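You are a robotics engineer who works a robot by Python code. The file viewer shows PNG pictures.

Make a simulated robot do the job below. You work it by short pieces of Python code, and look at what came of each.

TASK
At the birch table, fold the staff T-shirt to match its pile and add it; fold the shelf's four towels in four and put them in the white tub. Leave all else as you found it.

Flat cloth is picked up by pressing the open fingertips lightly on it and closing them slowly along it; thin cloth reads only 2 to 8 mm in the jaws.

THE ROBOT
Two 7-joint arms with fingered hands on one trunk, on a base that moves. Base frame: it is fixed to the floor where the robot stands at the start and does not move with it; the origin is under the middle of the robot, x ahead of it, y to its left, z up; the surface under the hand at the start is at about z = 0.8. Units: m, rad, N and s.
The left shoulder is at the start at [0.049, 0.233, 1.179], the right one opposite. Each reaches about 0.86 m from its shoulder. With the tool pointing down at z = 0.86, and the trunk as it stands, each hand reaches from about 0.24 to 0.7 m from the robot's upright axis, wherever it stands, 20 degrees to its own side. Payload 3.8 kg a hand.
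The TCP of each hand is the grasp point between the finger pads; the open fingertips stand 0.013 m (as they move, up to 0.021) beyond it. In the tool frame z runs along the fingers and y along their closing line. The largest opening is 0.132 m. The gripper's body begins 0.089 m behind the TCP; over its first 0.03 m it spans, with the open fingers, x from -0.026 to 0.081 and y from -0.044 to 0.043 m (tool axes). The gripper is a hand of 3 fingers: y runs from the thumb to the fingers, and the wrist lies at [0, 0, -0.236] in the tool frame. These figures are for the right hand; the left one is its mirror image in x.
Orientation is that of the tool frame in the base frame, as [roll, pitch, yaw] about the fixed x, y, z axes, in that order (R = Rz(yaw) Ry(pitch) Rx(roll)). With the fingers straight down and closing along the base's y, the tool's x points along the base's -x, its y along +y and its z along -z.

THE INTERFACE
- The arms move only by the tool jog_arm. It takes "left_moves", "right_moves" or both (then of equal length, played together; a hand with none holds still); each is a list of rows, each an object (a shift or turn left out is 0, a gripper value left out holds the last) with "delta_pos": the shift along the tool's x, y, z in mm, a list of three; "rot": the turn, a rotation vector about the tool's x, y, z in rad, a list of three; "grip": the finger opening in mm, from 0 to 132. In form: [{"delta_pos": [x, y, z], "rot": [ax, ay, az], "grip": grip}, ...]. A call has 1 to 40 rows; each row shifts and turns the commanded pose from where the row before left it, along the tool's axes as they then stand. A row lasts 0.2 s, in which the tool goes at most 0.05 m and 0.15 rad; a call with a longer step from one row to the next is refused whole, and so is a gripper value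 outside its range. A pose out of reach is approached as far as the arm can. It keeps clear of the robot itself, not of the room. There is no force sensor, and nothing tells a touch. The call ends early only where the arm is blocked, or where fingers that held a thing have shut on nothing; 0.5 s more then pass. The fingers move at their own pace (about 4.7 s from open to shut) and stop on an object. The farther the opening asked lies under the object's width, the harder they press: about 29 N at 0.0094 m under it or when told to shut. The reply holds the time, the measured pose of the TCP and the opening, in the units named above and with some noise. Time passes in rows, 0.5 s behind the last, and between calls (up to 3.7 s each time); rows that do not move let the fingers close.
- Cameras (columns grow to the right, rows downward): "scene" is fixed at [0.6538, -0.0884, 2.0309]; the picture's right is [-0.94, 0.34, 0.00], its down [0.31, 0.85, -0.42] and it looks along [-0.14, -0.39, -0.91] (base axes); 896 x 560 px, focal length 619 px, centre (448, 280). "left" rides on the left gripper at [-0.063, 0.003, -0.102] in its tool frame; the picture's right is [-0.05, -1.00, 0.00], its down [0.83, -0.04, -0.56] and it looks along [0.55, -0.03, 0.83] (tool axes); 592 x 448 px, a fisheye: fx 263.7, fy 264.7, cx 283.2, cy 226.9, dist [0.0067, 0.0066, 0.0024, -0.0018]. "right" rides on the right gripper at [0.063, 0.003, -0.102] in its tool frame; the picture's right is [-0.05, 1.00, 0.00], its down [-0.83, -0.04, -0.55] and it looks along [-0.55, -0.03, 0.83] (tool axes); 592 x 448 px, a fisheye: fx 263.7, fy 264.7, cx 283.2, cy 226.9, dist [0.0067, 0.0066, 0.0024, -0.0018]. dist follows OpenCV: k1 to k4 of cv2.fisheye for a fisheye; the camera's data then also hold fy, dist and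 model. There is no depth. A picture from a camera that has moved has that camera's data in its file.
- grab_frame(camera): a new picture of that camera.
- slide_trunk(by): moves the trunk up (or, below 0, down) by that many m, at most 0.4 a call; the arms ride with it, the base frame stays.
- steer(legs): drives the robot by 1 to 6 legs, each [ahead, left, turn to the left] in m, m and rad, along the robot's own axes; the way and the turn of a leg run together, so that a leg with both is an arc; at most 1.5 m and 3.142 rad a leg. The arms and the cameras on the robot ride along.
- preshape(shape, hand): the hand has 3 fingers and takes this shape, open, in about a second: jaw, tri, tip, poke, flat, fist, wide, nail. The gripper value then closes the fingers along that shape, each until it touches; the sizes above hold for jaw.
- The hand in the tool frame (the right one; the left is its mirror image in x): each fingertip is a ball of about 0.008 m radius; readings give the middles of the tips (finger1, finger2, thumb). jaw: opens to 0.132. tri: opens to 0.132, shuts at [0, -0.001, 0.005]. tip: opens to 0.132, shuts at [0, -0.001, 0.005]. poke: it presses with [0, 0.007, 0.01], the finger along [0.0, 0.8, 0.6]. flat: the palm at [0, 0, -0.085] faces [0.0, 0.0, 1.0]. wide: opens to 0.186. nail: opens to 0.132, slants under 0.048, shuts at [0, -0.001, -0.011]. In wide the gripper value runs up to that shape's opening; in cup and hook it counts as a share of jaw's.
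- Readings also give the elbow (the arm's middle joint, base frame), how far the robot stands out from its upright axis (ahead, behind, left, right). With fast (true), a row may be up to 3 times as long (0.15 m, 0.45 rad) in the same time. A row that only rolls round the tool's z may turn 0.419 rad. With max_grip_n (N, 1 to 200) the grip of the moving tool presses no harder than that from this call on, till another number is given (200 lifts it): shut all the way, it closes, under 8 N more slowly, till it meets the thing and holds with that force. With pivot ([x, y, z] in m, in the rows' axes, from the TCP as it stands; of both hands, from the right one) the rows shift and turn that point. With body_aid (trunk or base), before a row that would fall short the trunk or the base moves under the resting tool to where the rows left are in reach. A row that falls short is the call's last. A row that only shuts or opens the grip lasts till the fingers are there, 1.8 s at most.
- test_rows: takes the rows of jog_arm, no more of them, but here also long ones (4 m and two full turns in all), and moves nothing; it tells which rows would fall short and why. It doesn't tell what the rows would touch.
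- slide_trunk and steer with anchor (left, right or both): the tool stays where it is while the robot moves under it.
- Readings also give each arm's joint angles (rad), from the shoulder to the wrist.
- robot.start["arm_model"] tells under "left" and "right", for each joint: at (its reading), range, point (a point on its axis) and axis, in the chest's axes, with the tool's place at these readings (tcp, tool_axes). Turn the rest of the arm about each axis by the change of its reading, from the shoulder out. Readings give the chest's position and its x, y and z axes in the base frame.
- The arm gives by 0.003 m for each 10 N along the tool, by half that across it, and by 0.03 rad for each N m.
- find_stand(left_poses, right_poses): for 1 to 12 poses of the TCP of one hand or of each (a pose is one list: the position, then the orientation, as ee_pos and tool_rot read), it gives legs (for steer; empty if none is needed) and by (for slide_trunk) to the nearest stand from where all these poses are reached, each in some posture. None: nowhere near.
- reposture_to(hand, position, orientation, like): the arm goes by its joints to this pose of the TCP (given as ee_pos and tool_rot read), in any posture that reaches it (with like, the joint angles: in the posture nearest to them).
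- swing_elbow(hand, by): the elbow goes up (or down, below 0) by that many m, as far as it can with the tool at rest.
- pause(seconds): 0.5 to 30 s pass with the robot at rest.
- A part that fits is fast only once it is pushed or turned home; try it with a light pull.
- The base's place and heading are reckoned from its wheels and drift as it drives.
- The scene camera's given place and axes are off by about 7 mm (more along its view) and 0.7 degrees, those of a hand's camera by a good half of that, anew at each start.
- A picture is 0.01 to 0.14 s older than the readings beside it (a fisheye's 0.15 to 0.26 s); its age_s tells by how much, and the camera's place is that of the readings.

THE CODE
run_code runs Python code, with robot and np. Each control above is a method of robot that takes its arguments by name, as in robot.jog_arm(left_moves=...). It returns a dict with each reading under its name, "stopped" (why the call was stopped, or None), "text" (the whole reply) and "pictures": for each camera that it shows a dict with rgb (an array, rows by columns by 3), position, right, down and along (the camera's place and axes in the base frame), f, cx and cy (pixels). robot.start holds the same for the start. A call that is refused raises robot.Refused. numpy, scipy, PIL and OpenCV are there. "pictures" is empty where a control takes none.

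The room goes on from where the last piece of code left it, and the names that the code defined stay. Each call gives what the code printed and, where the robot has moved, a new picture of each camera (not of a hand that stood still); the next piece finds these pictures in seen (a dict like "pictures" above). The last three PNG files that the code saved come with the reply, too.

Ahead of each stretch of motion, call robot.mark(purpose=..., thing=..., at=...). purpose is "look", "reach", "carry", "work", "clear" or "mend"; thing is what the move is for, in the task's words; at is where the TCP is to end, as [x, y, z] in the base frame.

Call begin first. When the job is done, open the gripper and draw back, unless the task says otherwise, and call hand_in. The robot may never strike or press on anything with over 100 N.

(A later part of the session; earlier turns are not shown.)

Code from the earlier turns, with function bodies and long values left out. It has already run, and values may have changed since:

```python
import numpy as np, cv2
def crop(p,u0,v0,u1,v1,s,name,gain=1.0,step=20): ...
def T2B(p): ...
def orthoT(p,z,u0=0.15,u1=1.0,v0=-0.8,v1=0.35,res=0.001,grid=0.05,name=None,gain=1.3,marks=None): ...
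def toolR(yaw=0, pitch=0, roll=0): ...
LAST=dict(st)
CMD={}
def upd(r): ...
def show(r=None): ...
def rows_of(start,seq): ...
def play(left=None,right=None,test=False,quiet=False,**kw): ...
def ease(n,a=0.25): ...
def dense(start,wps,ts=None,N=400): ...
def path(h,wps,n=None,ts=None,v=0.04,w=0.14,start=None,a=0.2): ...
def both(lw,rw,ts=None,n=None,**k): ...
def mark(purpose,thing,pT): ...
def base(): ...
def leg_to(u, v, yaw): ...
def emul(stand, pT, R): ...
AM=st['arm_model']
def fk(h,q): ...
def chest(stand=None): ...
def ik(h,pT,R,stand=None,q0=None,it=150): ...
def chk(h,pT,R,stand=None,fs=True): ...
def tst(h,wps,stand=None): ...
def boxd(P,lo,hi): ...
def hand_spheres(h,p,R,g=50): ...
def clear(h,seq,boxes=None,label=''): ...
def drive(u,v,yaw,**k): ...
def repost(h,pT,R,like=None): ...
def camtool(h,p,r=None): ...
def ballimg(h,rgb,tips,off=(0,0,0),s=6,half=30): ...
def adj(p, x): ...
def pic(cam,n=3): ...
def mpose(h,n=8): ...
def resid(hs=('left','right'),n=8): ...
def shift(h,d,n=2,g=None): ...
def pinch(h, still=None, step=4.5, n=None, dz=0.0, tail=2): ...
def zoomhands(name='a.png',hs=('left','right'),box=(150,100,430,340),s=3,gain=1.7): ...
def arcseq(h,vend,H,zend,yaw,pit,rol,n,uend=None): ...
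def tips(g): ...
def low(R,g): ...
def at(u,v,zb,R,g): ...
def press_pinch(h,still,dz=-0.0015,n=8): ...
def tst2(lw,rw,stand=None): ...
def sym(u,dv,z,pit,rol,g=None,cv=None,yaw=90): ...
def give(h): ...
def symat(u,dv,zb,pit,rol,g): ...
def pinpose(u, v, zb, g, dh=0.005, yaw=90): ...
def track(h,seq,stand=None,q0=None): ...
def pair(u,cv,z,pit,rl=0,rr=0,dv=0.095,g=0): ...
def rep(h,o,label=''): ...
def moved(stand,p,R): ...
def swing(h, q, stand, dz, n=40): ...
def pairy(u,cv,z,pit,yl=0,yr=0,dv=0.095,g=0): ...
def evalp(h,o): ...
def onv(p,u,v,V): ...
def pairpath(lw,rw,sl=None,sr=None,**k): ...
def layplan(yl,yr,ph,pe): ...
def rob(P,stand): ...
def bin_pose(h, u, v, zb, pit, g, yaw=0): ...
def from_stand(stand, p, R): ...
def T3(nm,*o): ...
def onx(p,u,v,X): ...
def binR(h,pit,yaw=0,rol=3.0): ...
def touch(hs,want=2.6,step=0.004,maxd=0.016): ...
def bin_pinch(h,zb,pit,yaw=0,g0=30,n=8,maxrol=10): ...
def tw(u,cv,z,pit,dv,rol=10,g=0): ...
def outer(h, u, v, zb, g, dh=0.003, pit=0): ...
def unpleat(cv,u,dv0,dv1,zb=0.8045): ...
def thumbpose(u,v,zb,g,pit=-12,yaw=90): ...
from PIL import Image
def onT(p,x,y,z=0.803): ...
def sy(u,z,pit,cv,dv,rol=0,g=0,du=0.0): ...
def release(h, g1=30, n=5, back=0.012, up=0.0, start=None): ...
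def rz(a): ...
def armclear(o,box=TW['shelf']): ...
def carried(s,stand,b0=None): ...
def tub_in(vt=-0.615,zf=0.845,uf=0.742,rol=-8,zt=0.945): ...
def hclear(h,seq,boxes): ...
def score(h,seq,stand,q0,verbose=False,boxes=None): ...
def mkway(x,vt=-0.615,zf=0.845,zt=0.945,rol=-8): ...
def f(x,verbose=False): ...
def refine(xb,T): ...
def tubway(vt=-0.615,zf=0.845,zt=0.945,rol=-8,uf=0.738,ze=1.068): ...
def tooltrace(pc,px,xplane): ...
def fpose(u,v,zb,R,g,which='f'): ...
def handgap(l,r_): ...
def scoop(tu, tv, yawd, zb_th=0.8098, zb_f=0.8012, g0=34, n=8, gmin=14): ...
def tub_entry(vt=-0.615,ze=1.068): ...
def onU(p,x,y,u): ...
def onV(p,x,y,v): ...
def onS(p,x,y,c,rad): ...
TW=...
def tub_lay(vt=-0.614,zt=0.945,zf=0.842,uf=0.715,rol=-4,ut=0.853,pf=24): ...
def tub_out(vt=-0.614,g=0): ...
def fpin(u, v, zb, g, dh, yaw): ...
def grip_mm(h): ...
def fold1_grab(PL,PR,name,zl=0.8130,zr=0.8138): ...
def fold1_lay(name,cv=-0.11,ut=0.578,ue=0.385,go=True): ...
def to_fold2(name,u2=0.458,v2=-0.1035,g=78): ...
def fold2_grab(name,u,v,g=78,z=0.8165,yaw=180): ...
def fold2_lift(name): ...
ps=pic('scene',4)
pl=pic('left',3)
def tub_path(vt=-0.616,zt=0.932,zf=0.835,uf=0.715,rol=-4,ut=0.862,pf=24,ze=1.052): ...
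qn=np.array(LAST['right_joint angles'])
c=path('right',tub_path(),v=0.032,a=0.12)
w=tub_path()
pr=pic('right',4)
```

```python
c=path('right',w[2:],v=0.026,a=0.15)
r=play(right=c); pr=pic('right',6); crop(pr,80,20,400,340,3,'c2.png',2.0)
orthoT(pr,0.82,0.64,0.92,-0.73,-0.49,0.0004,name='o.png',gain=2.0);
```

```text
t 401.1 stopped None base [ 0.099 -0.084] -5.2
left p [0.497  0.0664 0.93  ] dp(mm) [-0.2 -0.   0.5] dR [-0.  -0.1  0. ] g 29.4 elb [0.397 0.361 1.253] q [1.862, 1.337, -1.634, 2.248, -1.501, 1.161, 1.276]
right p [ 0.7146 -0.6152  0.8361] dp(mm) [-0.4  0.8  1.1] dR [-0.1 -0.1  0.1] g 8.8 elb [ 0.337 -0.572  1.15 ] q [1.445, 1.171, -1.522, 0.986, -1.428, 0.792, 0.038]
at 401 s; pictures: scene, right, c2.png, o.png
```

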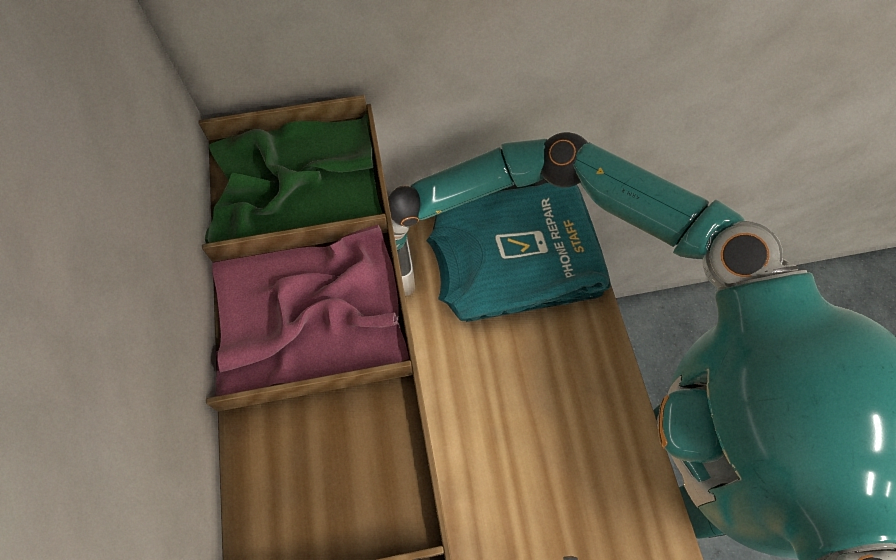

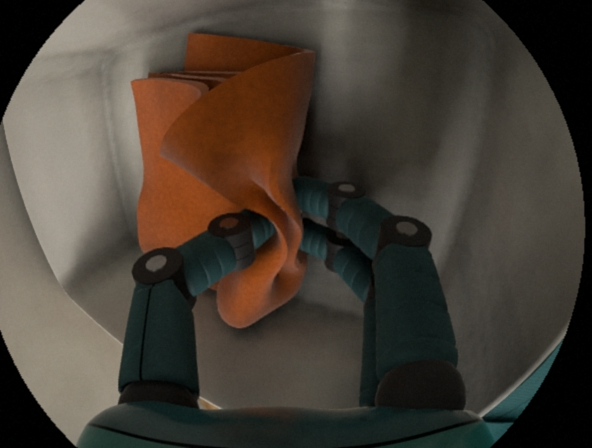

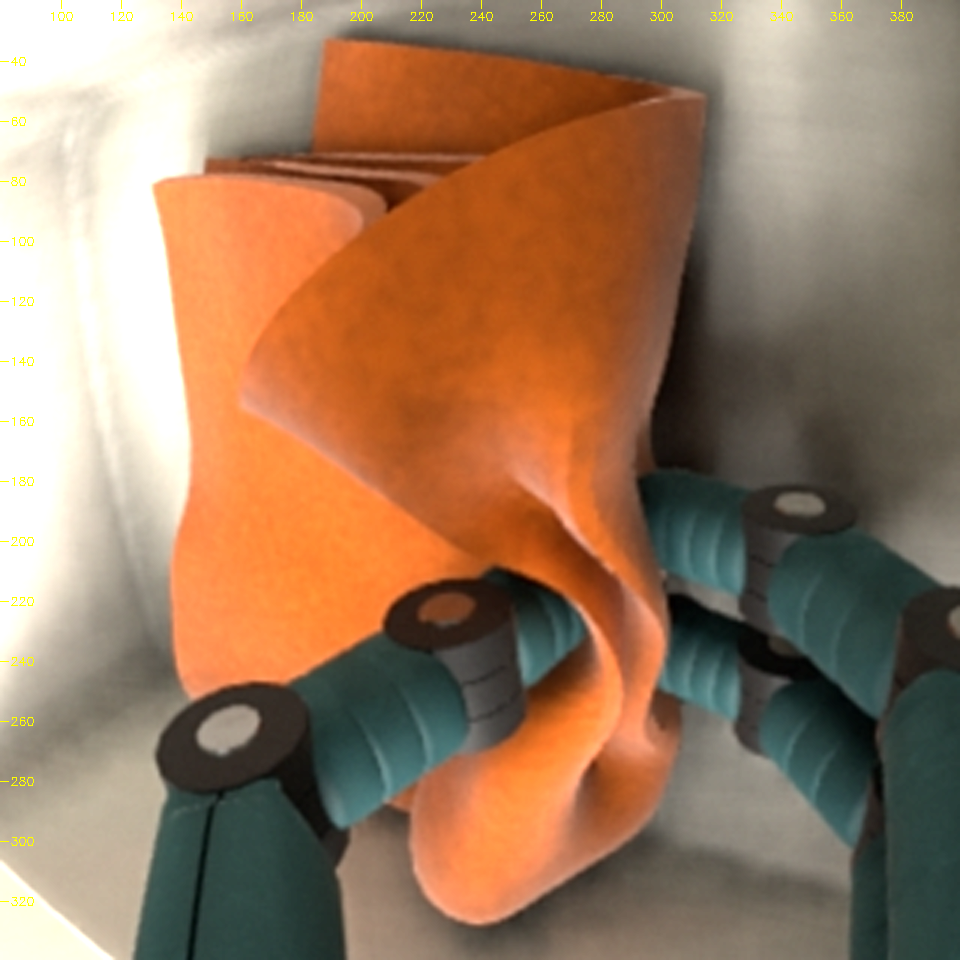

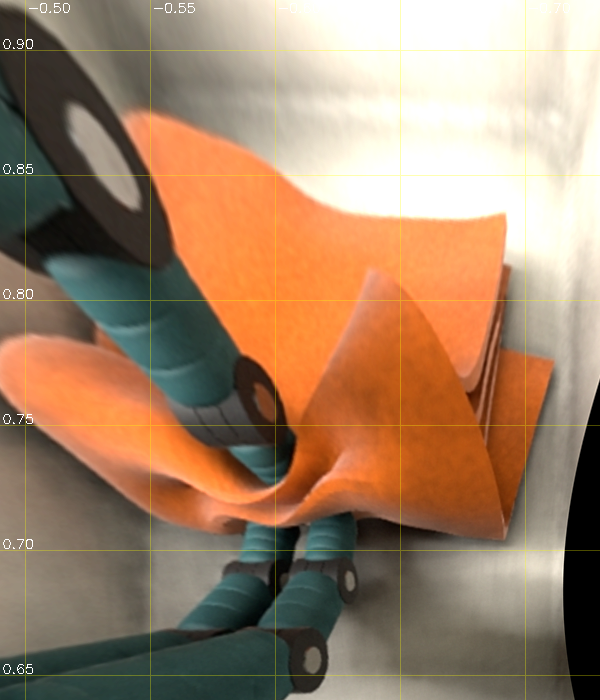

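```python
def tub_release(g1=42):
    p,R,_=CMD['right']
    a=release('right',g1=g1,n=5,back=0.008,up=0.0)
    return a
a=tub_release()
b=path('right',[(a[-1][0]+[-0.004,0,0.03],toolR(90,20,-4),42),(a[-1][0]+[-0.006,0,0.075],toolR(90,22,-4),42)],start=a[-1],n=5)
clear('right',a+b,TW)
mark('clear','orange towel',b[-1][0])
r=play(right=a); pr=pic('right',4); crop(pr,80,20,400,340,3,'c2.png',2.0);
```

```text
right 10 rows; clearance {'shelf': (0.001, 9, 0), 'tubL': (0.039, 0, 3), 'tubR': (0.02, 0, 4), 'tubF': (0.008, 0, 3), 'tubB': (0.144, 4, 7)} zmin 0.847 vmin -0.696
t 402.6 stopped None base [ 0.099 -0.084] -5.2
left p [0.4971 0.0663 0.9302] dp(mm) [-0.1 -0.1  0.7] dR [-0.  -0.1  0. ] g 29.4 elb [0.397 0.361 1.253] q [1.862, 1.337, -1.634, 2.248, -1.501, 1.161, 1.276]
right p [ 0.7221 -0.6139  0.843 ] dp(mm) [-0.5  0.3  1.1] dR [-0.1  0.1  0.1] g 40.9 elb [ 0.343 -0.567  1.15 ] q [1.461, 1.15, -1.513, 0.946, -1.417, 0.819, 0.016]
at 403 s; pictures: scene, right, c2.png
```

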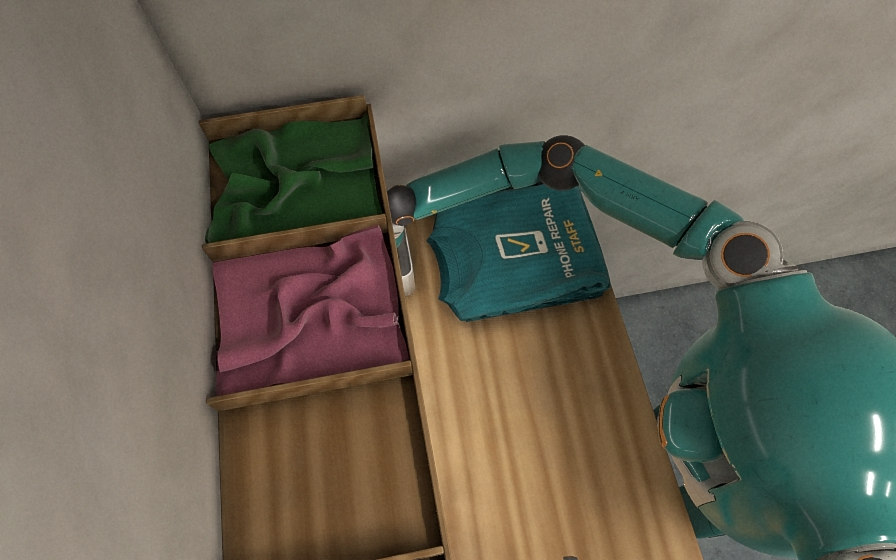

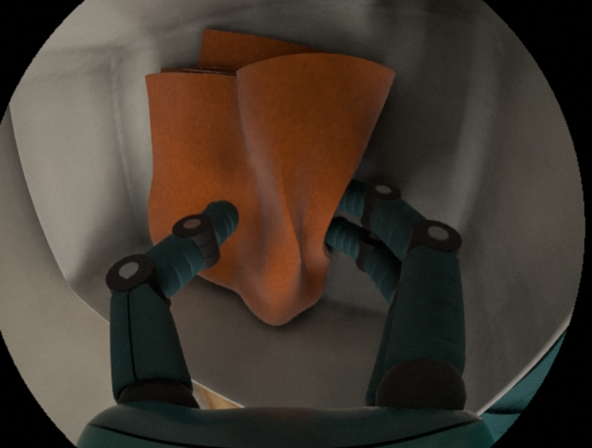

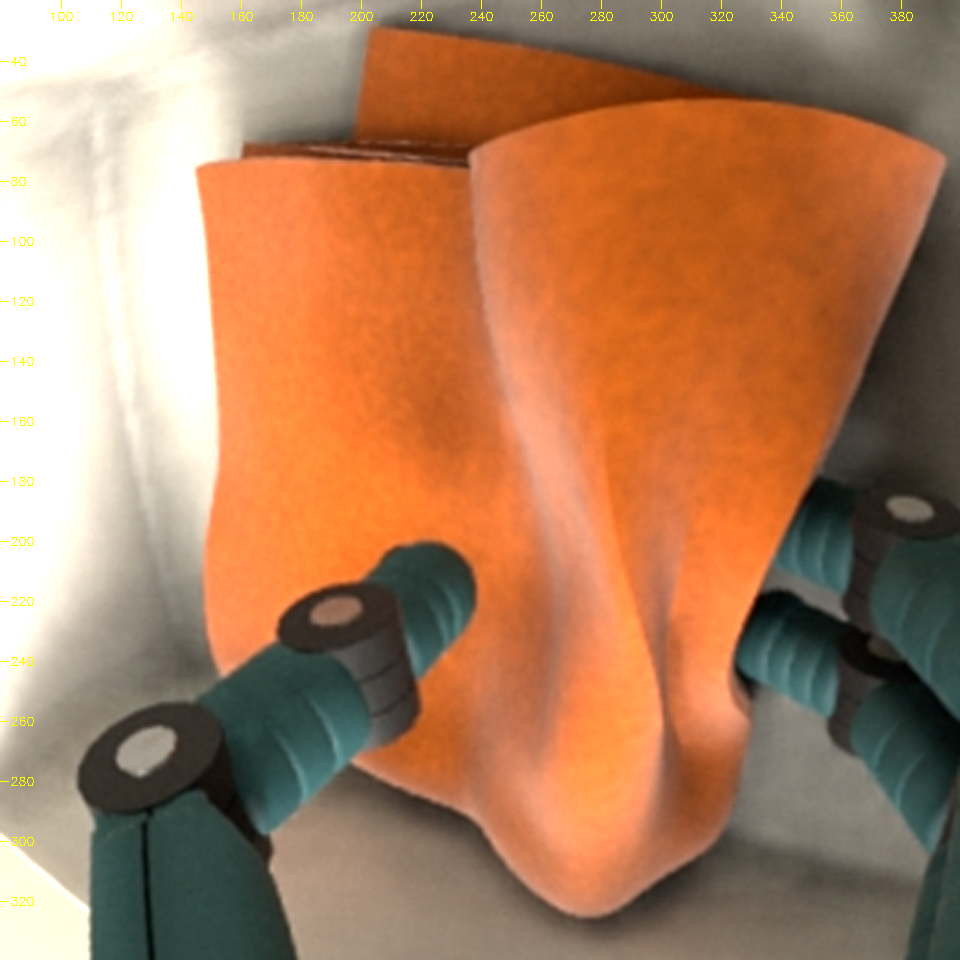

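```python
p0=CMD['right'][0]
a=path('right',[(p0+[0.001,0,0.004],toolR(90,23,-4),78)],n=6)
b=path('right',[([0.723,-0.614,0.895],toolR(90,24,-4),78),([0.722,-0.612,0.955],toolR(90,40,-4),70)],start=a[-1],v=0.025)
def hs2(h,p,R,g):
    # finger shape as measured: tips, knuckles, body, wrist, camera
    s=-1 if h=='left' else 1; y=g/2000+0.0083; y3=np.interp(g,[0,28,78,132],[0.026,0.0376,0.057,0.076]); y2=np.interp(g,[0,28,78,132],[0.042,0.049,0.062,0.073])
    L_=[((0,0,-0.236),0.042),((0,0,-0.19),0.04),((0,0,-0.15),0.043),((0,0,-0.115),0.042),((s*0.063,0,-0.104),0.024)]
    for x,sg in((0.012,1),(-0.012,1),(0,-1)): L_+=[((x,sg*y,0.005),0.008),((x,sg*y3,-0.013),0.0095),((x,sg*y2,-0.045),0.0115),((x,sg*(y2+0.035)/2,-0.07),0.011)]
    return np.array([p+R@np.array(a) for a,_ in L_]),np.array([r for _,r in L_])
def clear2(h,seq,boxes=None):
    out={}
    for nm,(lo,hi) in (boxes or TW).items():
        best=(9,None,None)
        for i,(p,R,g) in enumerate(seq):
            C,r=hs2(h,p,R,max(g,10)); d=boxd(C,lo,hi)-r
            if d.min()<best[0]: best=(round(float(d.min()),3),i,int(d.argmin()))
        out[nm]=best
    print(h,len(seq),out); return min(v[0] for v in out.values())
if clear2('right',a+b)>0.004:
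    r=play(right=a+b); pr=pic('right',6); crop(pr,100,40,420,360,3,'c2.png',2.0)
    orthoT(pr,0.82,0.62,0.92,-0.73,-0.49,0.0004,name='o.png',gain=2.0)
```

```text
right 13 {'shelf': (0.022, 8, 0), 'tubL': (0.044, 0, 3), 'tubR': (0.025, 0, 4), 'tubF': (0.007, 7, 7), 'tubB': (0.117, 5, 14)}
t 405.8 stopped None base [ 0.099 -0.084] -5.2
left p [0.497  0.0664 0.93  ] dp(mm) [-0.1 -0.   0.5] dR [-0.  -0.1  0. ] g 29.4 elb [0.397 0.361 1.253] q [1.862, 1.337, -1.634, 2.248, -1.501, 1.161, 1.276]
right p [ 0.7209 -0.6111  0.9561] dp(mm) [-1.1  0.9  1.1] dR [-0.1 -0.2  0.2] g 69.6 elb [ 0.278 -0.611  1.205] q [1.529, 1.443, -1.475, 1.361, -1.607, 0.639, 0.258]
at 406 s; pictures: scene, right, c2.png, o.png
```

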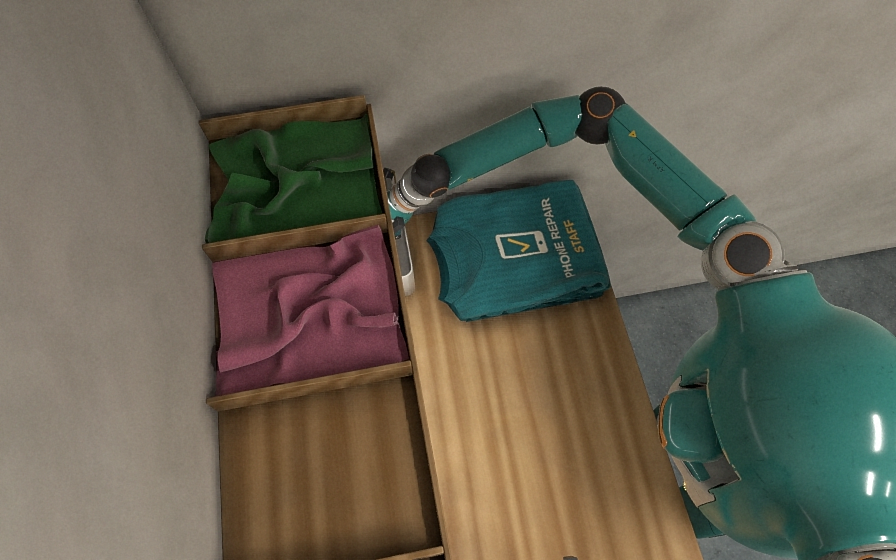

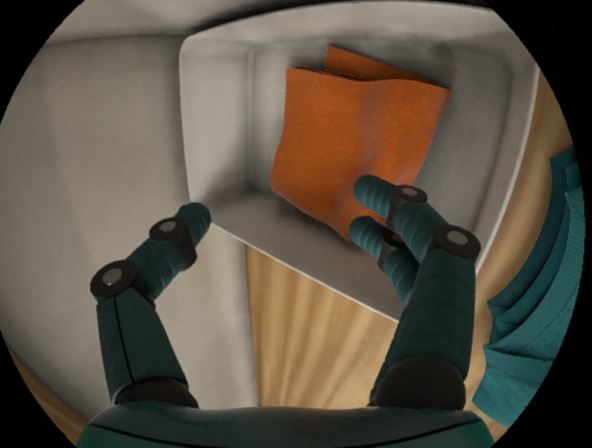

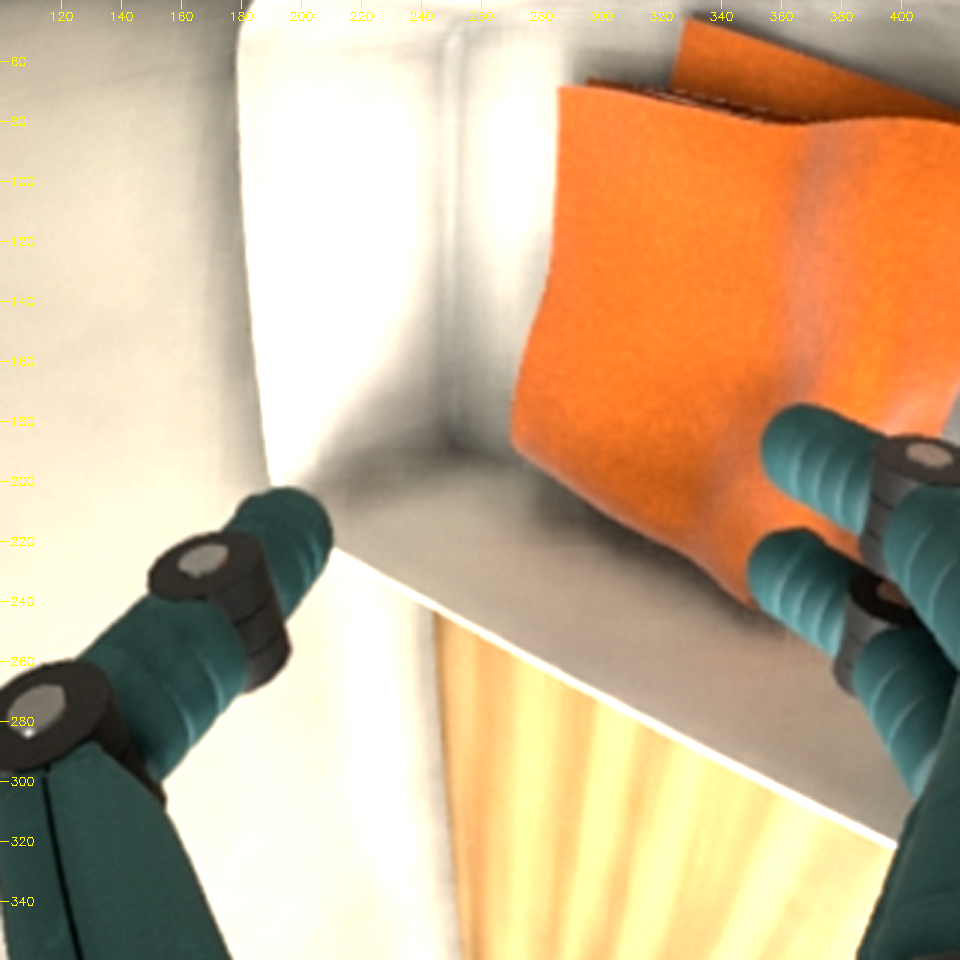

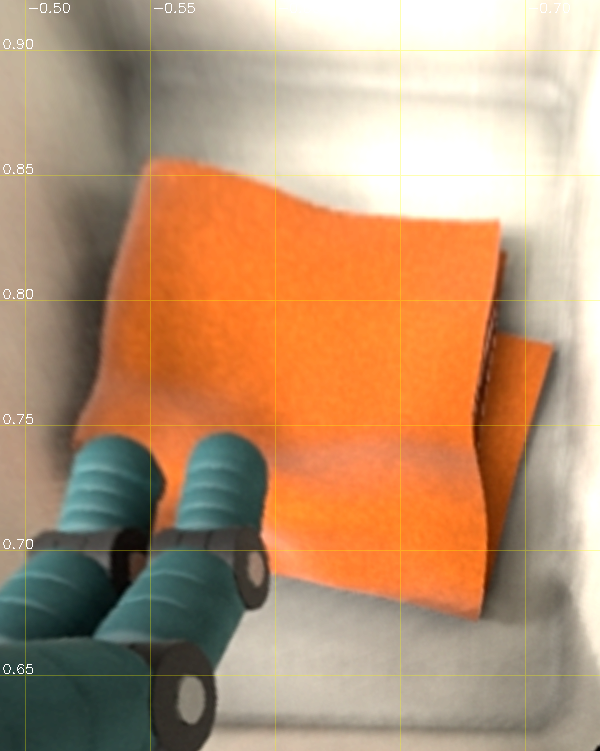

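```python
ps=pic('scene',10)
orthoT(ps,1.20,0.62,0.96,-0.72,-0.20,0.0005,name='o.png',gain=1.6)
crop(ps,195,215,425,410,5,'c1.png',1.6);
```

```text
at 406 s; pictures: o.png, c1.png
```

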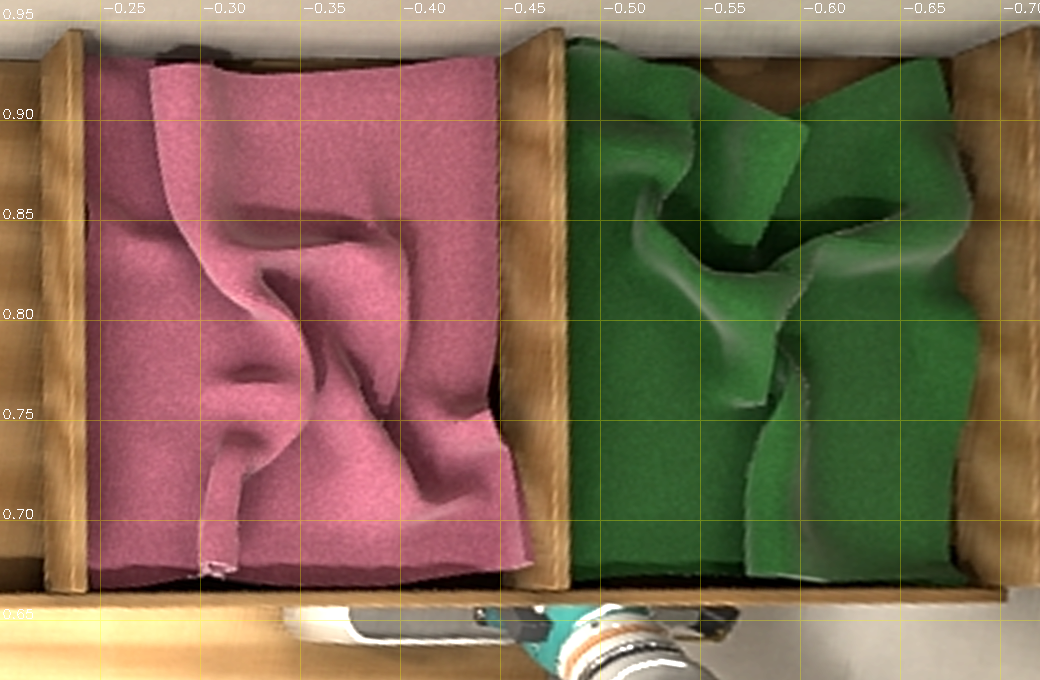

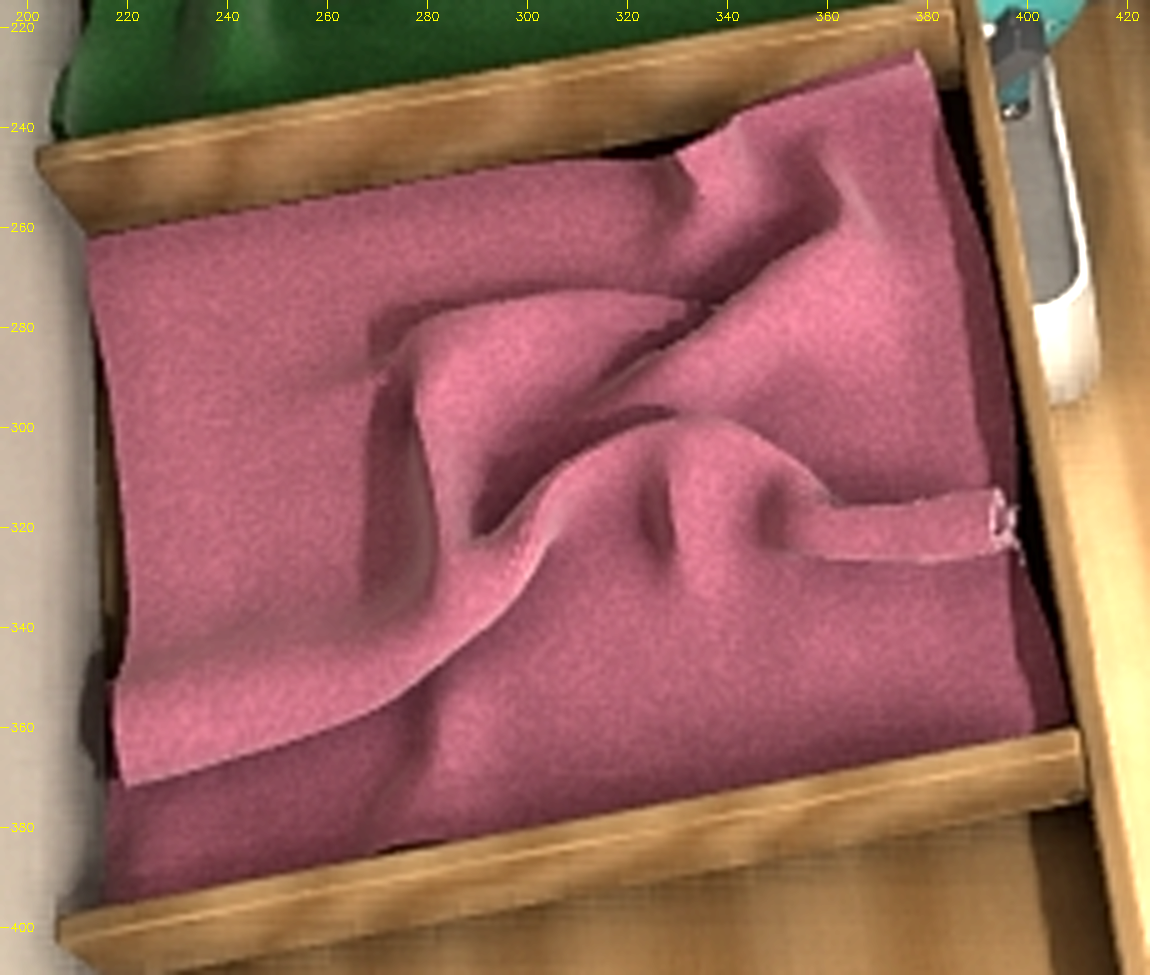

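```python
print({k:(v if not isinstance(v,(dict,)) else '...') for k,v in LAST.items() if k not in('pictures','text')}.keys())
for h in ('right',):
    q=np.array(AM[h]['at']); pp,RR,pts,axs=fk(h,q); print('upper',np.linalg.norm(pts[3]-pts[1]).round(3),'fore',np.linalg.norm(pts[5]-pts[3]).round(3))
from scipy.spatial.transform import Rotation as Rot
def pose6(p,R): 
    Rb=np.column_stack([T2B(R[:,i]) for i in range(3)]); return [float(x) for x in np.r_[T2B(p),Rot.from_matrix(Rb).as_euler('xyz')]]
for z in (1.55,1.62):
    try: print(z,robot.find_stand(right_poses=[pose6([0.45,-0.3,z],toolR(90))])['text'])
    except Exception as e: print(e)
print(robot.find_stand(left_poses=[pose6([0.695,-0.298,1.205],binR('left',15))],right_poses=[pose6([0.695,-0.41,1.205],binR('right',15))])['text'])
```

```text
dict_keys(['stopped', 'time_s', 'left_ee_pos', 'left_tool_rot', 'left_grip_width', 'left_shape', 'left_fingertips', 'left_joint angles', 'left_elbow', 'right_ee_pos', 'right_tool_rot', 'right_grip_width', 'right_shape', 'right_fingertips', 'right_joint angles', 'right_elbow', 'trunk travel left (down, up)', 'robot x, y, heading', 'stands out', 'chest position', 'chest axes', 'arm_model', "left joints allow a turn about the tool's z of", "right joints allow a turn about the tool's z of"])
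upper 0.324 fore 0.299
1.55 legs: None
by: None
1.62 legs: None
by: None
legs: [[0.075, -0.225, 0.0]]
by: 0.0
at 406 s; pictures: scene
```

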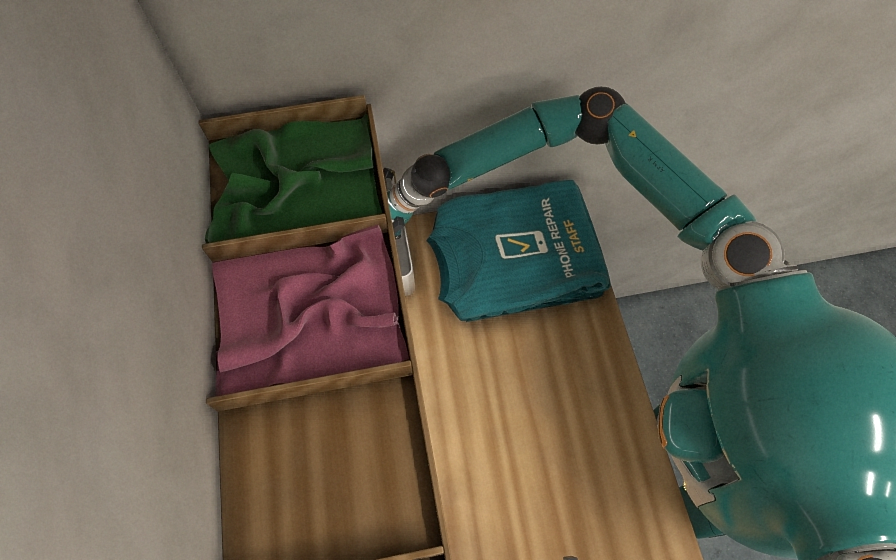

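```python
print(LAST['trunk travel left (down, up)'],LAST['stands out'])
qL0=np.array(LAST['left_joint angles']); qR0=np.array(LAST['right_joint angles'])
# out of the tub and up to the shelf front, at the present stand
outR=path('right',[([0.69,-0.55,1.0],rz(5)@toolR(90,44),50),([0.60,-0.40,1.06],rz(10)@toolR(100,30),30),([0.55,-0.29,1.17],toolR(140,24),30),([0.56,-0.245,1.285],toolR(180,24),30)])
o=track('right',outR); rep('right',o,'out'); qR1=o[-1][0]; clear2('right',outR)
upL=path('left',[([0.51,0.0,1.12],toolR(50,16),30),([0.55,-0.07,1.285],toolR(0,24),30)])
o=track('left',upL); rep('left',o,'up'); qL1=o[-1][0]
def pinkseq(stand,pit=15,yl=0,yr=0):
    sL=carried(upL[-1],stand); sR=carried(outR[-1],stand)
    R_=path('right',[([0.66,-0.408,1.275],binR('right',pit+4,yr),30),at(0.695,-0.408,1.194,binR('right',pit,yr),30),([0.69,-0.43,1.245],binR('right',pit+3,yr),0),([0.688,-0.49,1.262],binR('right',pit+5,yr),0)],start=sR)
    L_=path('left',[([0.66,-0.298,1.275],binR('left',pit+4,yl),30),at(0.695,-0.298,1.194,binR('left',pit,yl),30),([0.688,-0.295,1.262],binR('left',pit+5,yl),0)],start=sL)
    return L_,R_
for stand in [(0.095,-0.22,0),(0.095,-0.25,0),(0.095,-0.22,-8),(0.095,-0.25,-8),(0.095,-0.28,-5),(0.095,-0.20,-14),(0.095,-0.30,0)]:
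  for pit in (15,22):
    L_,R_=pinkseq(stand,pit); print(stand,pit)
    rep('left',track('left',L_,stand,qL1)); rep('right',track('right',R_,stand,qR1))
```

```text
[-0.453, 0.028] [0.71, 0.28, 0.54, 0.58]
   out right maxerr 0.0002 elb vmin -0.624 zmin 1.21 end elb [ 0.34 -0.48  1.37] wr vmin -0.595 margins [0.63 0.95 1.1  0.43 1.19 0.22 2.48]
right 22 {'shelf': (0.046, 9, 15), 'tubL': (0.053, 2, 9), 'tubR': (0.08, 0, 5), 'tubF': (0.041, 0, 10), 'tubB': (0.157, 0, 13)}
   up left maxerr 0.0003 elb vmin 0.205 zmin 1.26 end elb [0.4  0.2  1.39] wr vmin -0.07 margins [0.51 1.24 0.95 0.26 1.38 0.21 1.74]
(0.095, -0.22, 0) 15
    left maxerr 0.0147 elb vmin -0.166 zmin 1.31 end elb [ 0.37 -0.16  1.33] wr vmin -0.306 margins [0.47 0.57 1.11 0.36 1.46 0.19 2.14]
    right maxerr 0.0003 elb vmin -0.609 zmin 1.32 end elb [ 0.38 -0.61  1.34] wr vmin -0.478 margins [0.64 1.33 1.25 0.94 1.38 0.17 1.97]
(0.095, -0.22, 0) 22
    left maxerr 0.0001 elb vmin -0.112 zmin 1.33 end elb [ 0.39 -0.11  1.35] wr vmin -0.309 margins [0.49 0.61 1.16 0.49 1.38 0.21 2.22]
    right maxerr 0.0003 elb vmin -0.635 zmin 1.32 end elb [ 0.37 -0.63  1.33] wr vmin -0.479 margins [0.64 1.38 1.26 0.93 1.33 0.22 2.05]
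(0.095, -0.25, 0) 15
    left maxerr 0.0013 elb vmin -0.17 zmin 1.32 end elb [ 0.38 -0.17  1.34] wr vmin -0.31 margins [0.5  0.52 1.15 0.16 1.43 0.2  1.99]
    right maxerr 0.0002 elb vmin -0.624 zmin 1.33 end elb [ 0.39 -0.62  1.34] wr vmin -0.478 margins [0.64 1.27 1.24 0.95 1.39 0.17 2.03]
(0.095, -0.25, 0) 22
    left maxerr 0.0001 elb vmin -0.096 zmin 1.34 end elb [ 0.4  -0.09  1.36] wr vmin -0.309 margins [0.51 0.76 1.16 0.71 1.37 0.21 2.29]
    right maxerr 0.0002 elb vmin -0.649 zmin 1.33 end elb [ 0.38 -0.65  1.34] wr vmin -0.479 margins [0.64 1.34 1.25 0.94 1.33 0.22 2.11]
(0.095, -0.22, -8) 15
    left maxerr 0.0001 elb vmin -0.108 zmin 1.33 end elb [ 0.42 -0.11  1.36] wr vmin -0.31 margins [0.52 0.78 1.14 0.53 1.42 0.18 2.25]
    right maxerr 0.0002 elb vmin -0.62 zmin 1.32 end elb [ 0.36 -0.58  1.34] wr vmin -0.478 margins [0.64 1.09 1.25 0.86 1.38 0.21 1.86]
(0.095, -0.22, -8) 22
    left maxerr 0.0 elb vmin -0.071 zmin 1.34 end elb [ 0.43 -0.07  1.36] wr vmin -0.309 margins [0.51 0.89 1.14 0.84 1.36 0.21 2.42]
    right maxerr 0.0002 elb vmin -0.622 zmin 1.32 end elb [ 0.35 -0.61  1.34] wr vmin -0.479 margins [0.64 1.19 1.26 0.95 1.34 0.23 1.97]
(0.095, -0.25, -8) 15
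    left maxerr 0.0001 elb vmin -0.095 zmin 1.34 end elb [ 0.43 -0.1   1.36] wr vmin -0.31 margins [0.52 0.91 1.15 0.73 1.43 0.18 2.31]
    right maxerr 0.0003 elb vmin -0.646 zmin 1.33 end elb [ 0.37 -0.59  1.34] wr vmin -0.478 margins [0.63 1.02 1.24 0.82 1.39 0.21 1.91]
(0.095, -0.25, -8) 22
    left maxerr 0.0 elb vmin -0.067 zmin 1.34 end elb [ 0.44 -0.07  1.37] wr vmin -0.309 margins [0.52 1.   1.15 0.97 1.36 0.21 2.44]
    right maxerr 0.0003 elb vmin -0.648 zmin 1.33 end elb [ 0.36 -0.63  1.34] wr vmin -0.479 margins [0.63 1.13 1.26 0.96 1.34 0.23 2.02]
(0.095, -0.28, -5) 15
    left maxerr 0.0 elb vmin -0.102 zmin 1.34 end elb [ 0.43 -0.1   1.36] wr vmin -0.31 margins [0.52 0.92 1.16 0.76 1.43 0.19 2.28]
    right maxerr 0.0003 elb vmin -0.663 zmin 1.33 end elb [ 0.38 -0.62  1.35] wr vmin -0.478 margins [0.63 1.04 1.24 0.87 1.39 0.2  2.01]
(0.095, -0.28, -5) 22
    left maxerr 0.0 elb vmin -0.073 zmin 1.34 end elb [ 0.43 -0.07  1.36] wr vmin -0.309 margins [0.52 1.01 1.16 0.98 1.36 0.21 2.41]
    right maxerr 0.0003 elb vmin -0.665 zmin 1.33 end elb [ 0.37 -0.65  1.34] wr vmin -0.479 margins [0.63 1.14 1.25 0.95 1.34 0.23 2.11]
(0.095, -0.2, -14) 15
    left maxerr 0.0001 elb vmin -0.086 zmin 1.34 end elb [ 0.45 -0.09  1.36] wr vmin -0.31 margins [0.52 0.91 1.13 0.68 1.42 0.16 2.36]
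    right maxerr 0.0001 elb vmin -0.622 zmin 1.32 end elb [ 0.35 -0.53  1.34] wr vmin -0.478 margins [0.63 0.93 1.25 0.63 1.38 0.22 1.7 ]
(0.095, -0.2, -14) 22
    left maxerr 0.0 elb vmin -0.058 zmin 1.34 end elb [ 0.45 -0.06  1.37] wr vmin -0.309 margins [0.52 0.99 1.12 0.92 1.35 0.21 2.5 ]
    right maxerr 0.0002 elb vmin -0.621 zmin 1.32 end elb [ 0.33 -0.58  1.34] wr vmin -0.479 margins [0.64 1.05 1.27 0.92 1.34 0.23 1.84]
(0.095, -0.3, 0) 15
    left maxerr 0.0001 elb vmin -0.122 zmin 1.34 end elb [ 0.41 -0.12  1.36] wr vmin -0.31 margins [0.52 0.83 1.17 0.66 1.43 0.21 2.18]
    right maxerr 0.0002 elb vmin -0.665 zmin 1.33 end elb [ 0.4  -0.64  1.35] wr vmin -0.478 margins [0.63 1.15 1.24 0.96 1.39 0.18 2.11]
(0.095, -0.3, 0) 22
    left maxerr 0.0 elb vmin -0.088 zmin 1.34 end elb [ 0.41 -0.09  1.36] wr vmin -0.309 margins [0.52 0.94 1.17 0.93 1.37 0.21 2.33]
    right maxerr 0.0002 elb vmin -0.67 zmin 1.33 end elb [ 0.39 -0.67  1.34] wr vmin -0.479 margins [0.63 1.23 1.24 0.94 1.34 0.22 2.2 ]
at 406 s; pictures: none, as the robot has not moved
```

```python
PS=(0.093,-0.225,-9)
def to_shelf(name,stand,cL=-0.07,cR=-0.245):
    rw=[([0.69,-0.55,1.0],rz(5)@toolR(90,44),50),([0.60,-0.40,1.06],rz(10)@toolR(100,30),30),([0.555,-0.29,1.17],toolR(140,24),30),([0.575,cR,1.285],toolR(182,22),30)]
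    lw=[([0.51,0.02,1.12],toolR(50,16),30),([0.565,cL,1.285],toolR(2,22),30)]
    l,r_=both(lw,rw); print('gap',handgap(l,r_)); clear2('left',l,{'shelf':TW['shelf']}); clear2('right',r_)
    rep('left',track('left',l)); rep('right',track('right',r_))
    t=play(left=l,right=r_,test=True)
    if 'every row' in t['text']:
        mark('reach',name,[0.57,-0.41,1.285]); r=play(left=l,right=r_,quiet=True)
        if not r['stopped']: return drive(*stand)
r=to_shelf('pink towel',PS)
```

```text
gap 0.069
left 23 {'shelf': (0.081, 22, 9)}
right 23 {'shelf': (0.044, 9, 15), 'tubL': (0.052, 2, 9), 'tubR': (0.079, 0, 5), 'tubF': (0.041, 0, 10), 'tubB': (0.156, 0, 13)}
    left maxerr 0.0002 elb vmin 0.198 zmin 1.26 end elb [0.41 0.2  1.39] wr vmin -0.07 margins [0.52 1.23 0.94 0.25 1.37 0.2  1.74]
    right maxerr 0.0002 elb vmin -0.624 zmin 1.21 end elb [ 0.35 -0.47  1.37] wr vmin -0.596 margins [0.64 0.95 1.1  0.44 1.19 0.2  2.39]
test 23 rows, step 1 : every row is in reach
left fingertips at the last pose, as now bent (base frame): [[0.56, -0.142, 1.285], [0.538, -0.139, 1.276], [0.543, -0.187, 1.282]]
right fingertips at the last pose, as now bent (base frame): [[0.532, -0.38, 1.286], [0.51, -0.377, 1.277], [0.532, -0.293, 1.281]]
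t 412.9 stopped None base [ 0.093 -0.224] -9.3
left p [ 0.5586 -0.2403  1.2852] dp(mm) [0. 0. 0.] dR [0. 0. 0.] g 29.4 elb [0.42  0.038 1.392] q [2.452, 0.873, -1.292, 1.506, -1.278, 1.808, -0.237]
right p [ 0.556  -0.4144  1.2862] dp(mm) [0. 0. 0.] dR [0. 0. 0.] g 30.0 elb [ 0.313 -0.625  1.367] q [2.342, 1.026, -1.206, 1.524, -1.311, 1.799, -0.613]
at 413 s; pictures: scene, right, left
```

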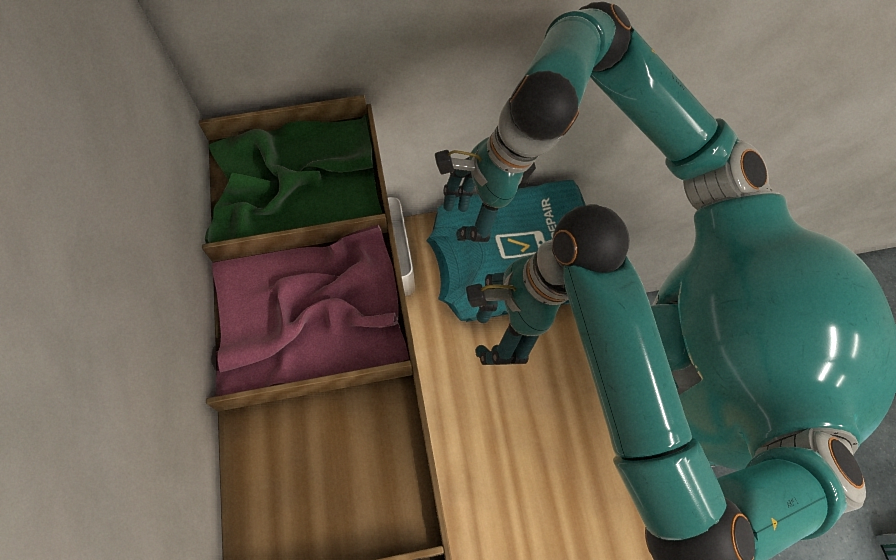

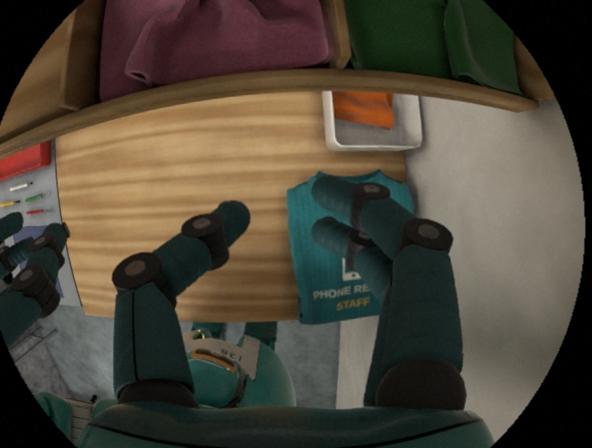

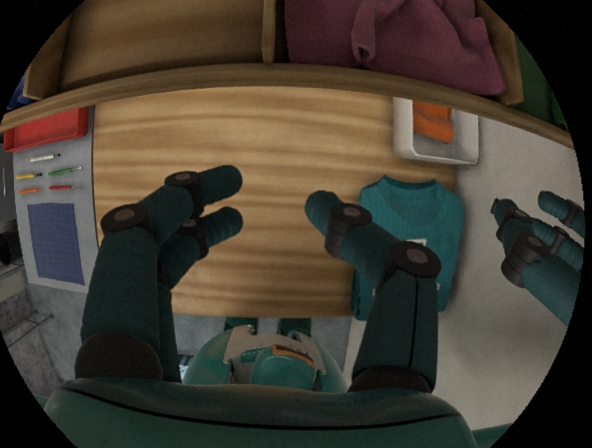

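```python
pl=pic('left',6); pr=pic('right',6); ps=pic('scene',4)
crop(pl,240,0,540,120,4,'c3.png',2.2); crop(pr,60,0,380,120,4,'c2.png',2.2)
ims=[orthoT(p,1.237,0.62,0.80,-0.52,-0.20,0.0005,gain=2.0) for p in (pl,pr)]+[orthoT(p,1.198,0.62,0.80,-0.52,-0.20,0.0005,gain=2.0) for p in (pl,pr)]
Image.fromarray(np.vstack([np.hstack(ims[:2]),np.hstack(ims[2:])])).save('o.png')
```

```text
at 413 s; pictures: c3.png, c2.png, o.png
```

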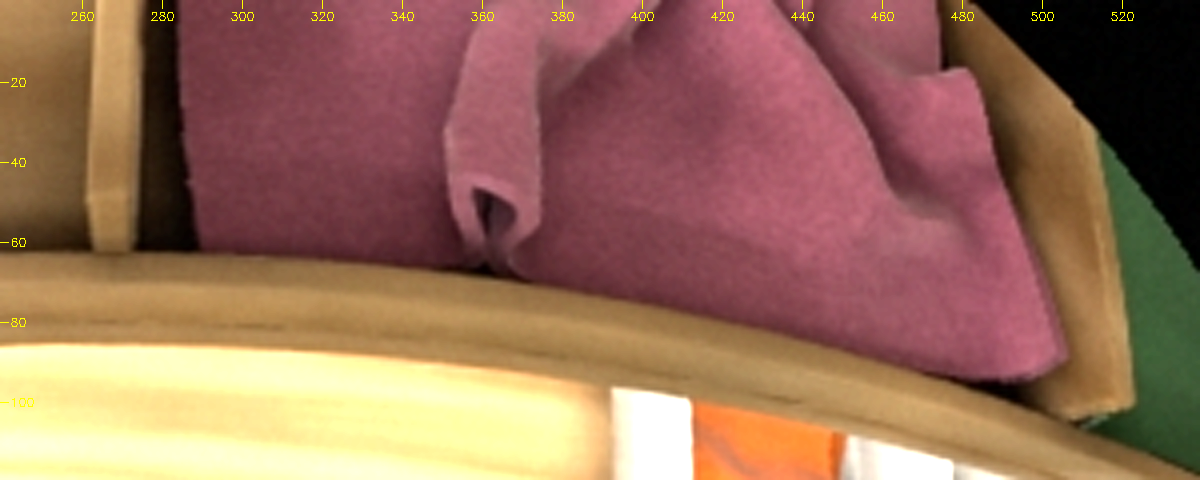

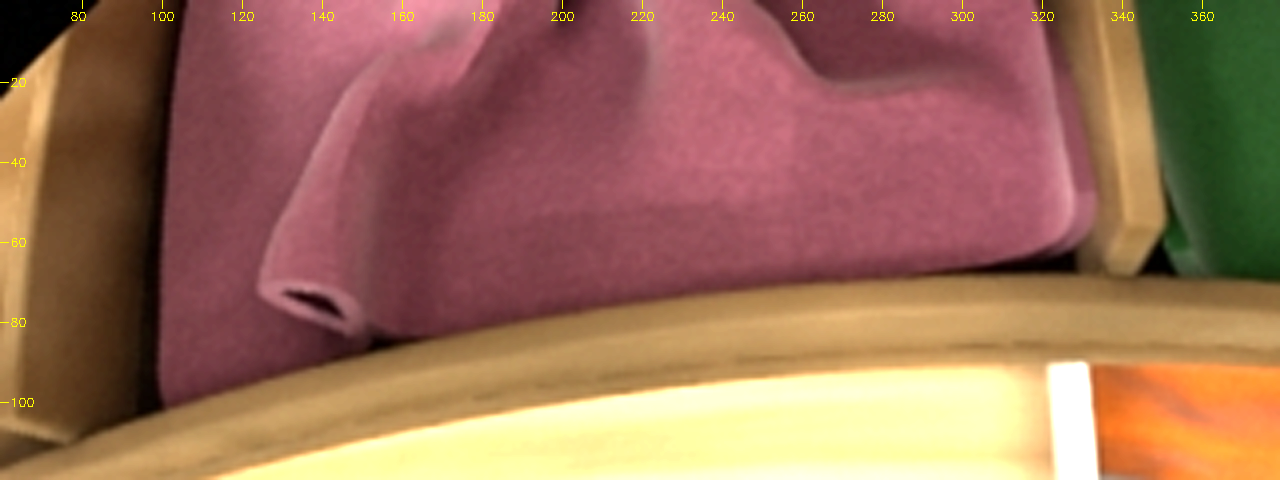

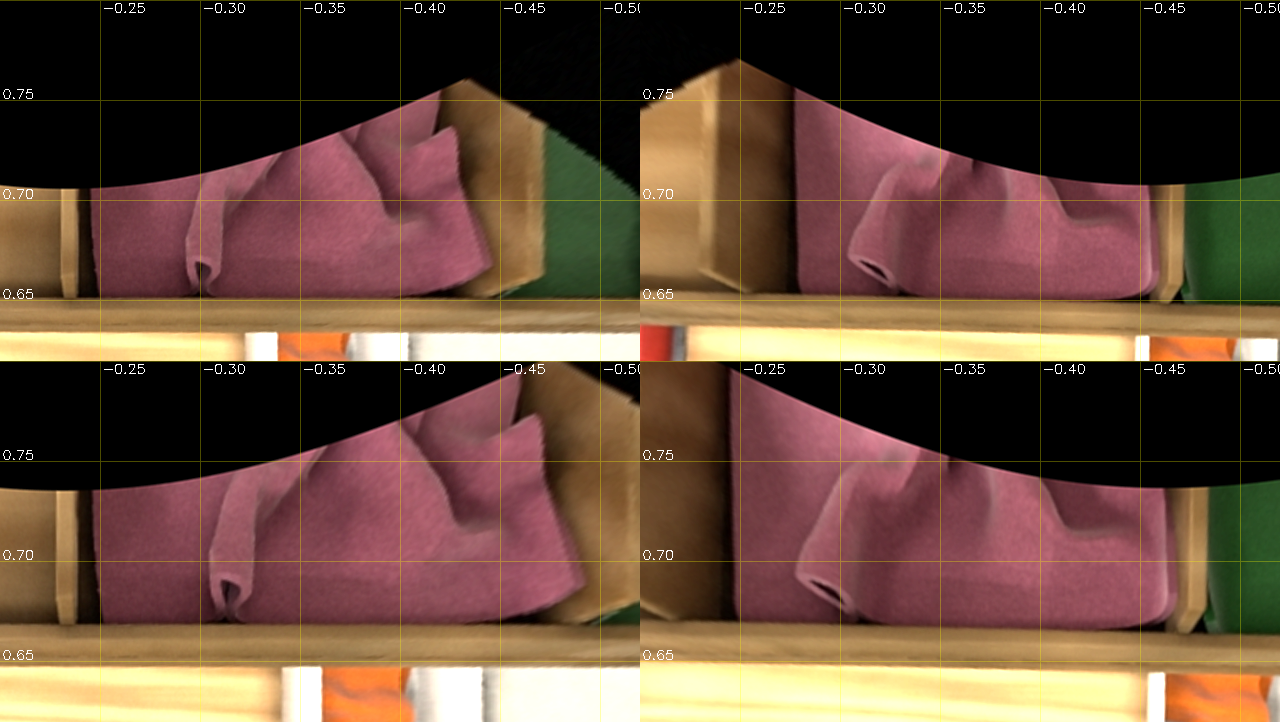

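```python
def thumbat(h,u,v,zb,g,pit=15,rol=8,yaw=0):
    R=binR(h,pit,yaw,rol); return (np.array([u,v,zb+0.008])-R@tips(g)[2],R,g)
BIN={'lip':(np.array([0.650,-0.71,1.17]),np.array([0.659,0.25,1.219])),
     'd0':(np.array([0.66,-0.005,1.19]),np.array([0.94,0.003,1.237])),
     'd1':(np.array([0.66,-0.240,1.19]),np.array([0.94,-0.231,1.237])),
     'd2':(np.array([0.66,-0.473,1.19]),np.array([0.94,-0.464,1.237])),
     'd3':(np.array([0.66,-0.706,1.19]),np.array([0.94,-0.697,1.237]))}
q1_=thumbat('right',0.698,-0.398,1.1915,14,rol=14)
a=path('right',[([0.665,-0.408,1.275],binR('right',19,0,8),20),(q1_[0]+[-0.002,0,0.025],q1_[1],14),q1_],v=0.035)
clear2('right',a,BIN); print('gap',handgap([CMD['left']]*len(a),a))
t=play(right=a,test=True)
if 'every row' in t['text']:
    mark('reach','pink towel',q1_[0]); r=play(right=a); print(give('right'))
```

```text
right 7 {'lip': (0.014, 6, 10), 'd0': (0.341, 6, 15), 'd1': (0.106, 6, 15), 'd2': (0.014, 5, 10), 'd3': (0.24, 6, 11)}
gap 0.067
test 7 rows, step 1 : every row is in reach
right fingertips at the last pose, as now bent (base frame): [[0.628, -0.547, 1.211], [0.605, -0.544, 1.205], [0.624, -0.5, 1.197]]
t 414.7 stopped None base [ 0.093 -0.224] -9.3
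left p [ 0.5581 -0.2417  1.2855] dp(mm) [-0.5 -1.4  0.3] dR [ 0.1 -0.1  0. ] g 29.4 elb [0.42  0.037 1.393] q [2.452, 0.873, -1.292, 1.506, -1.278, 1.808, -0.237]
right p [ 0.6967 -0.414   1.2084] dp(mm) [-0.3 -2.1  1.4] dR [ 0.1 -0.2 -0.3] g 12.4 elb [ 0.39  -0.496  1.328] q [2.265, 0.553, -1.401, 0.78, -1.557, 1.785, -1.082]
1.449660192733404
at 415 s; pictures: scene, right
```

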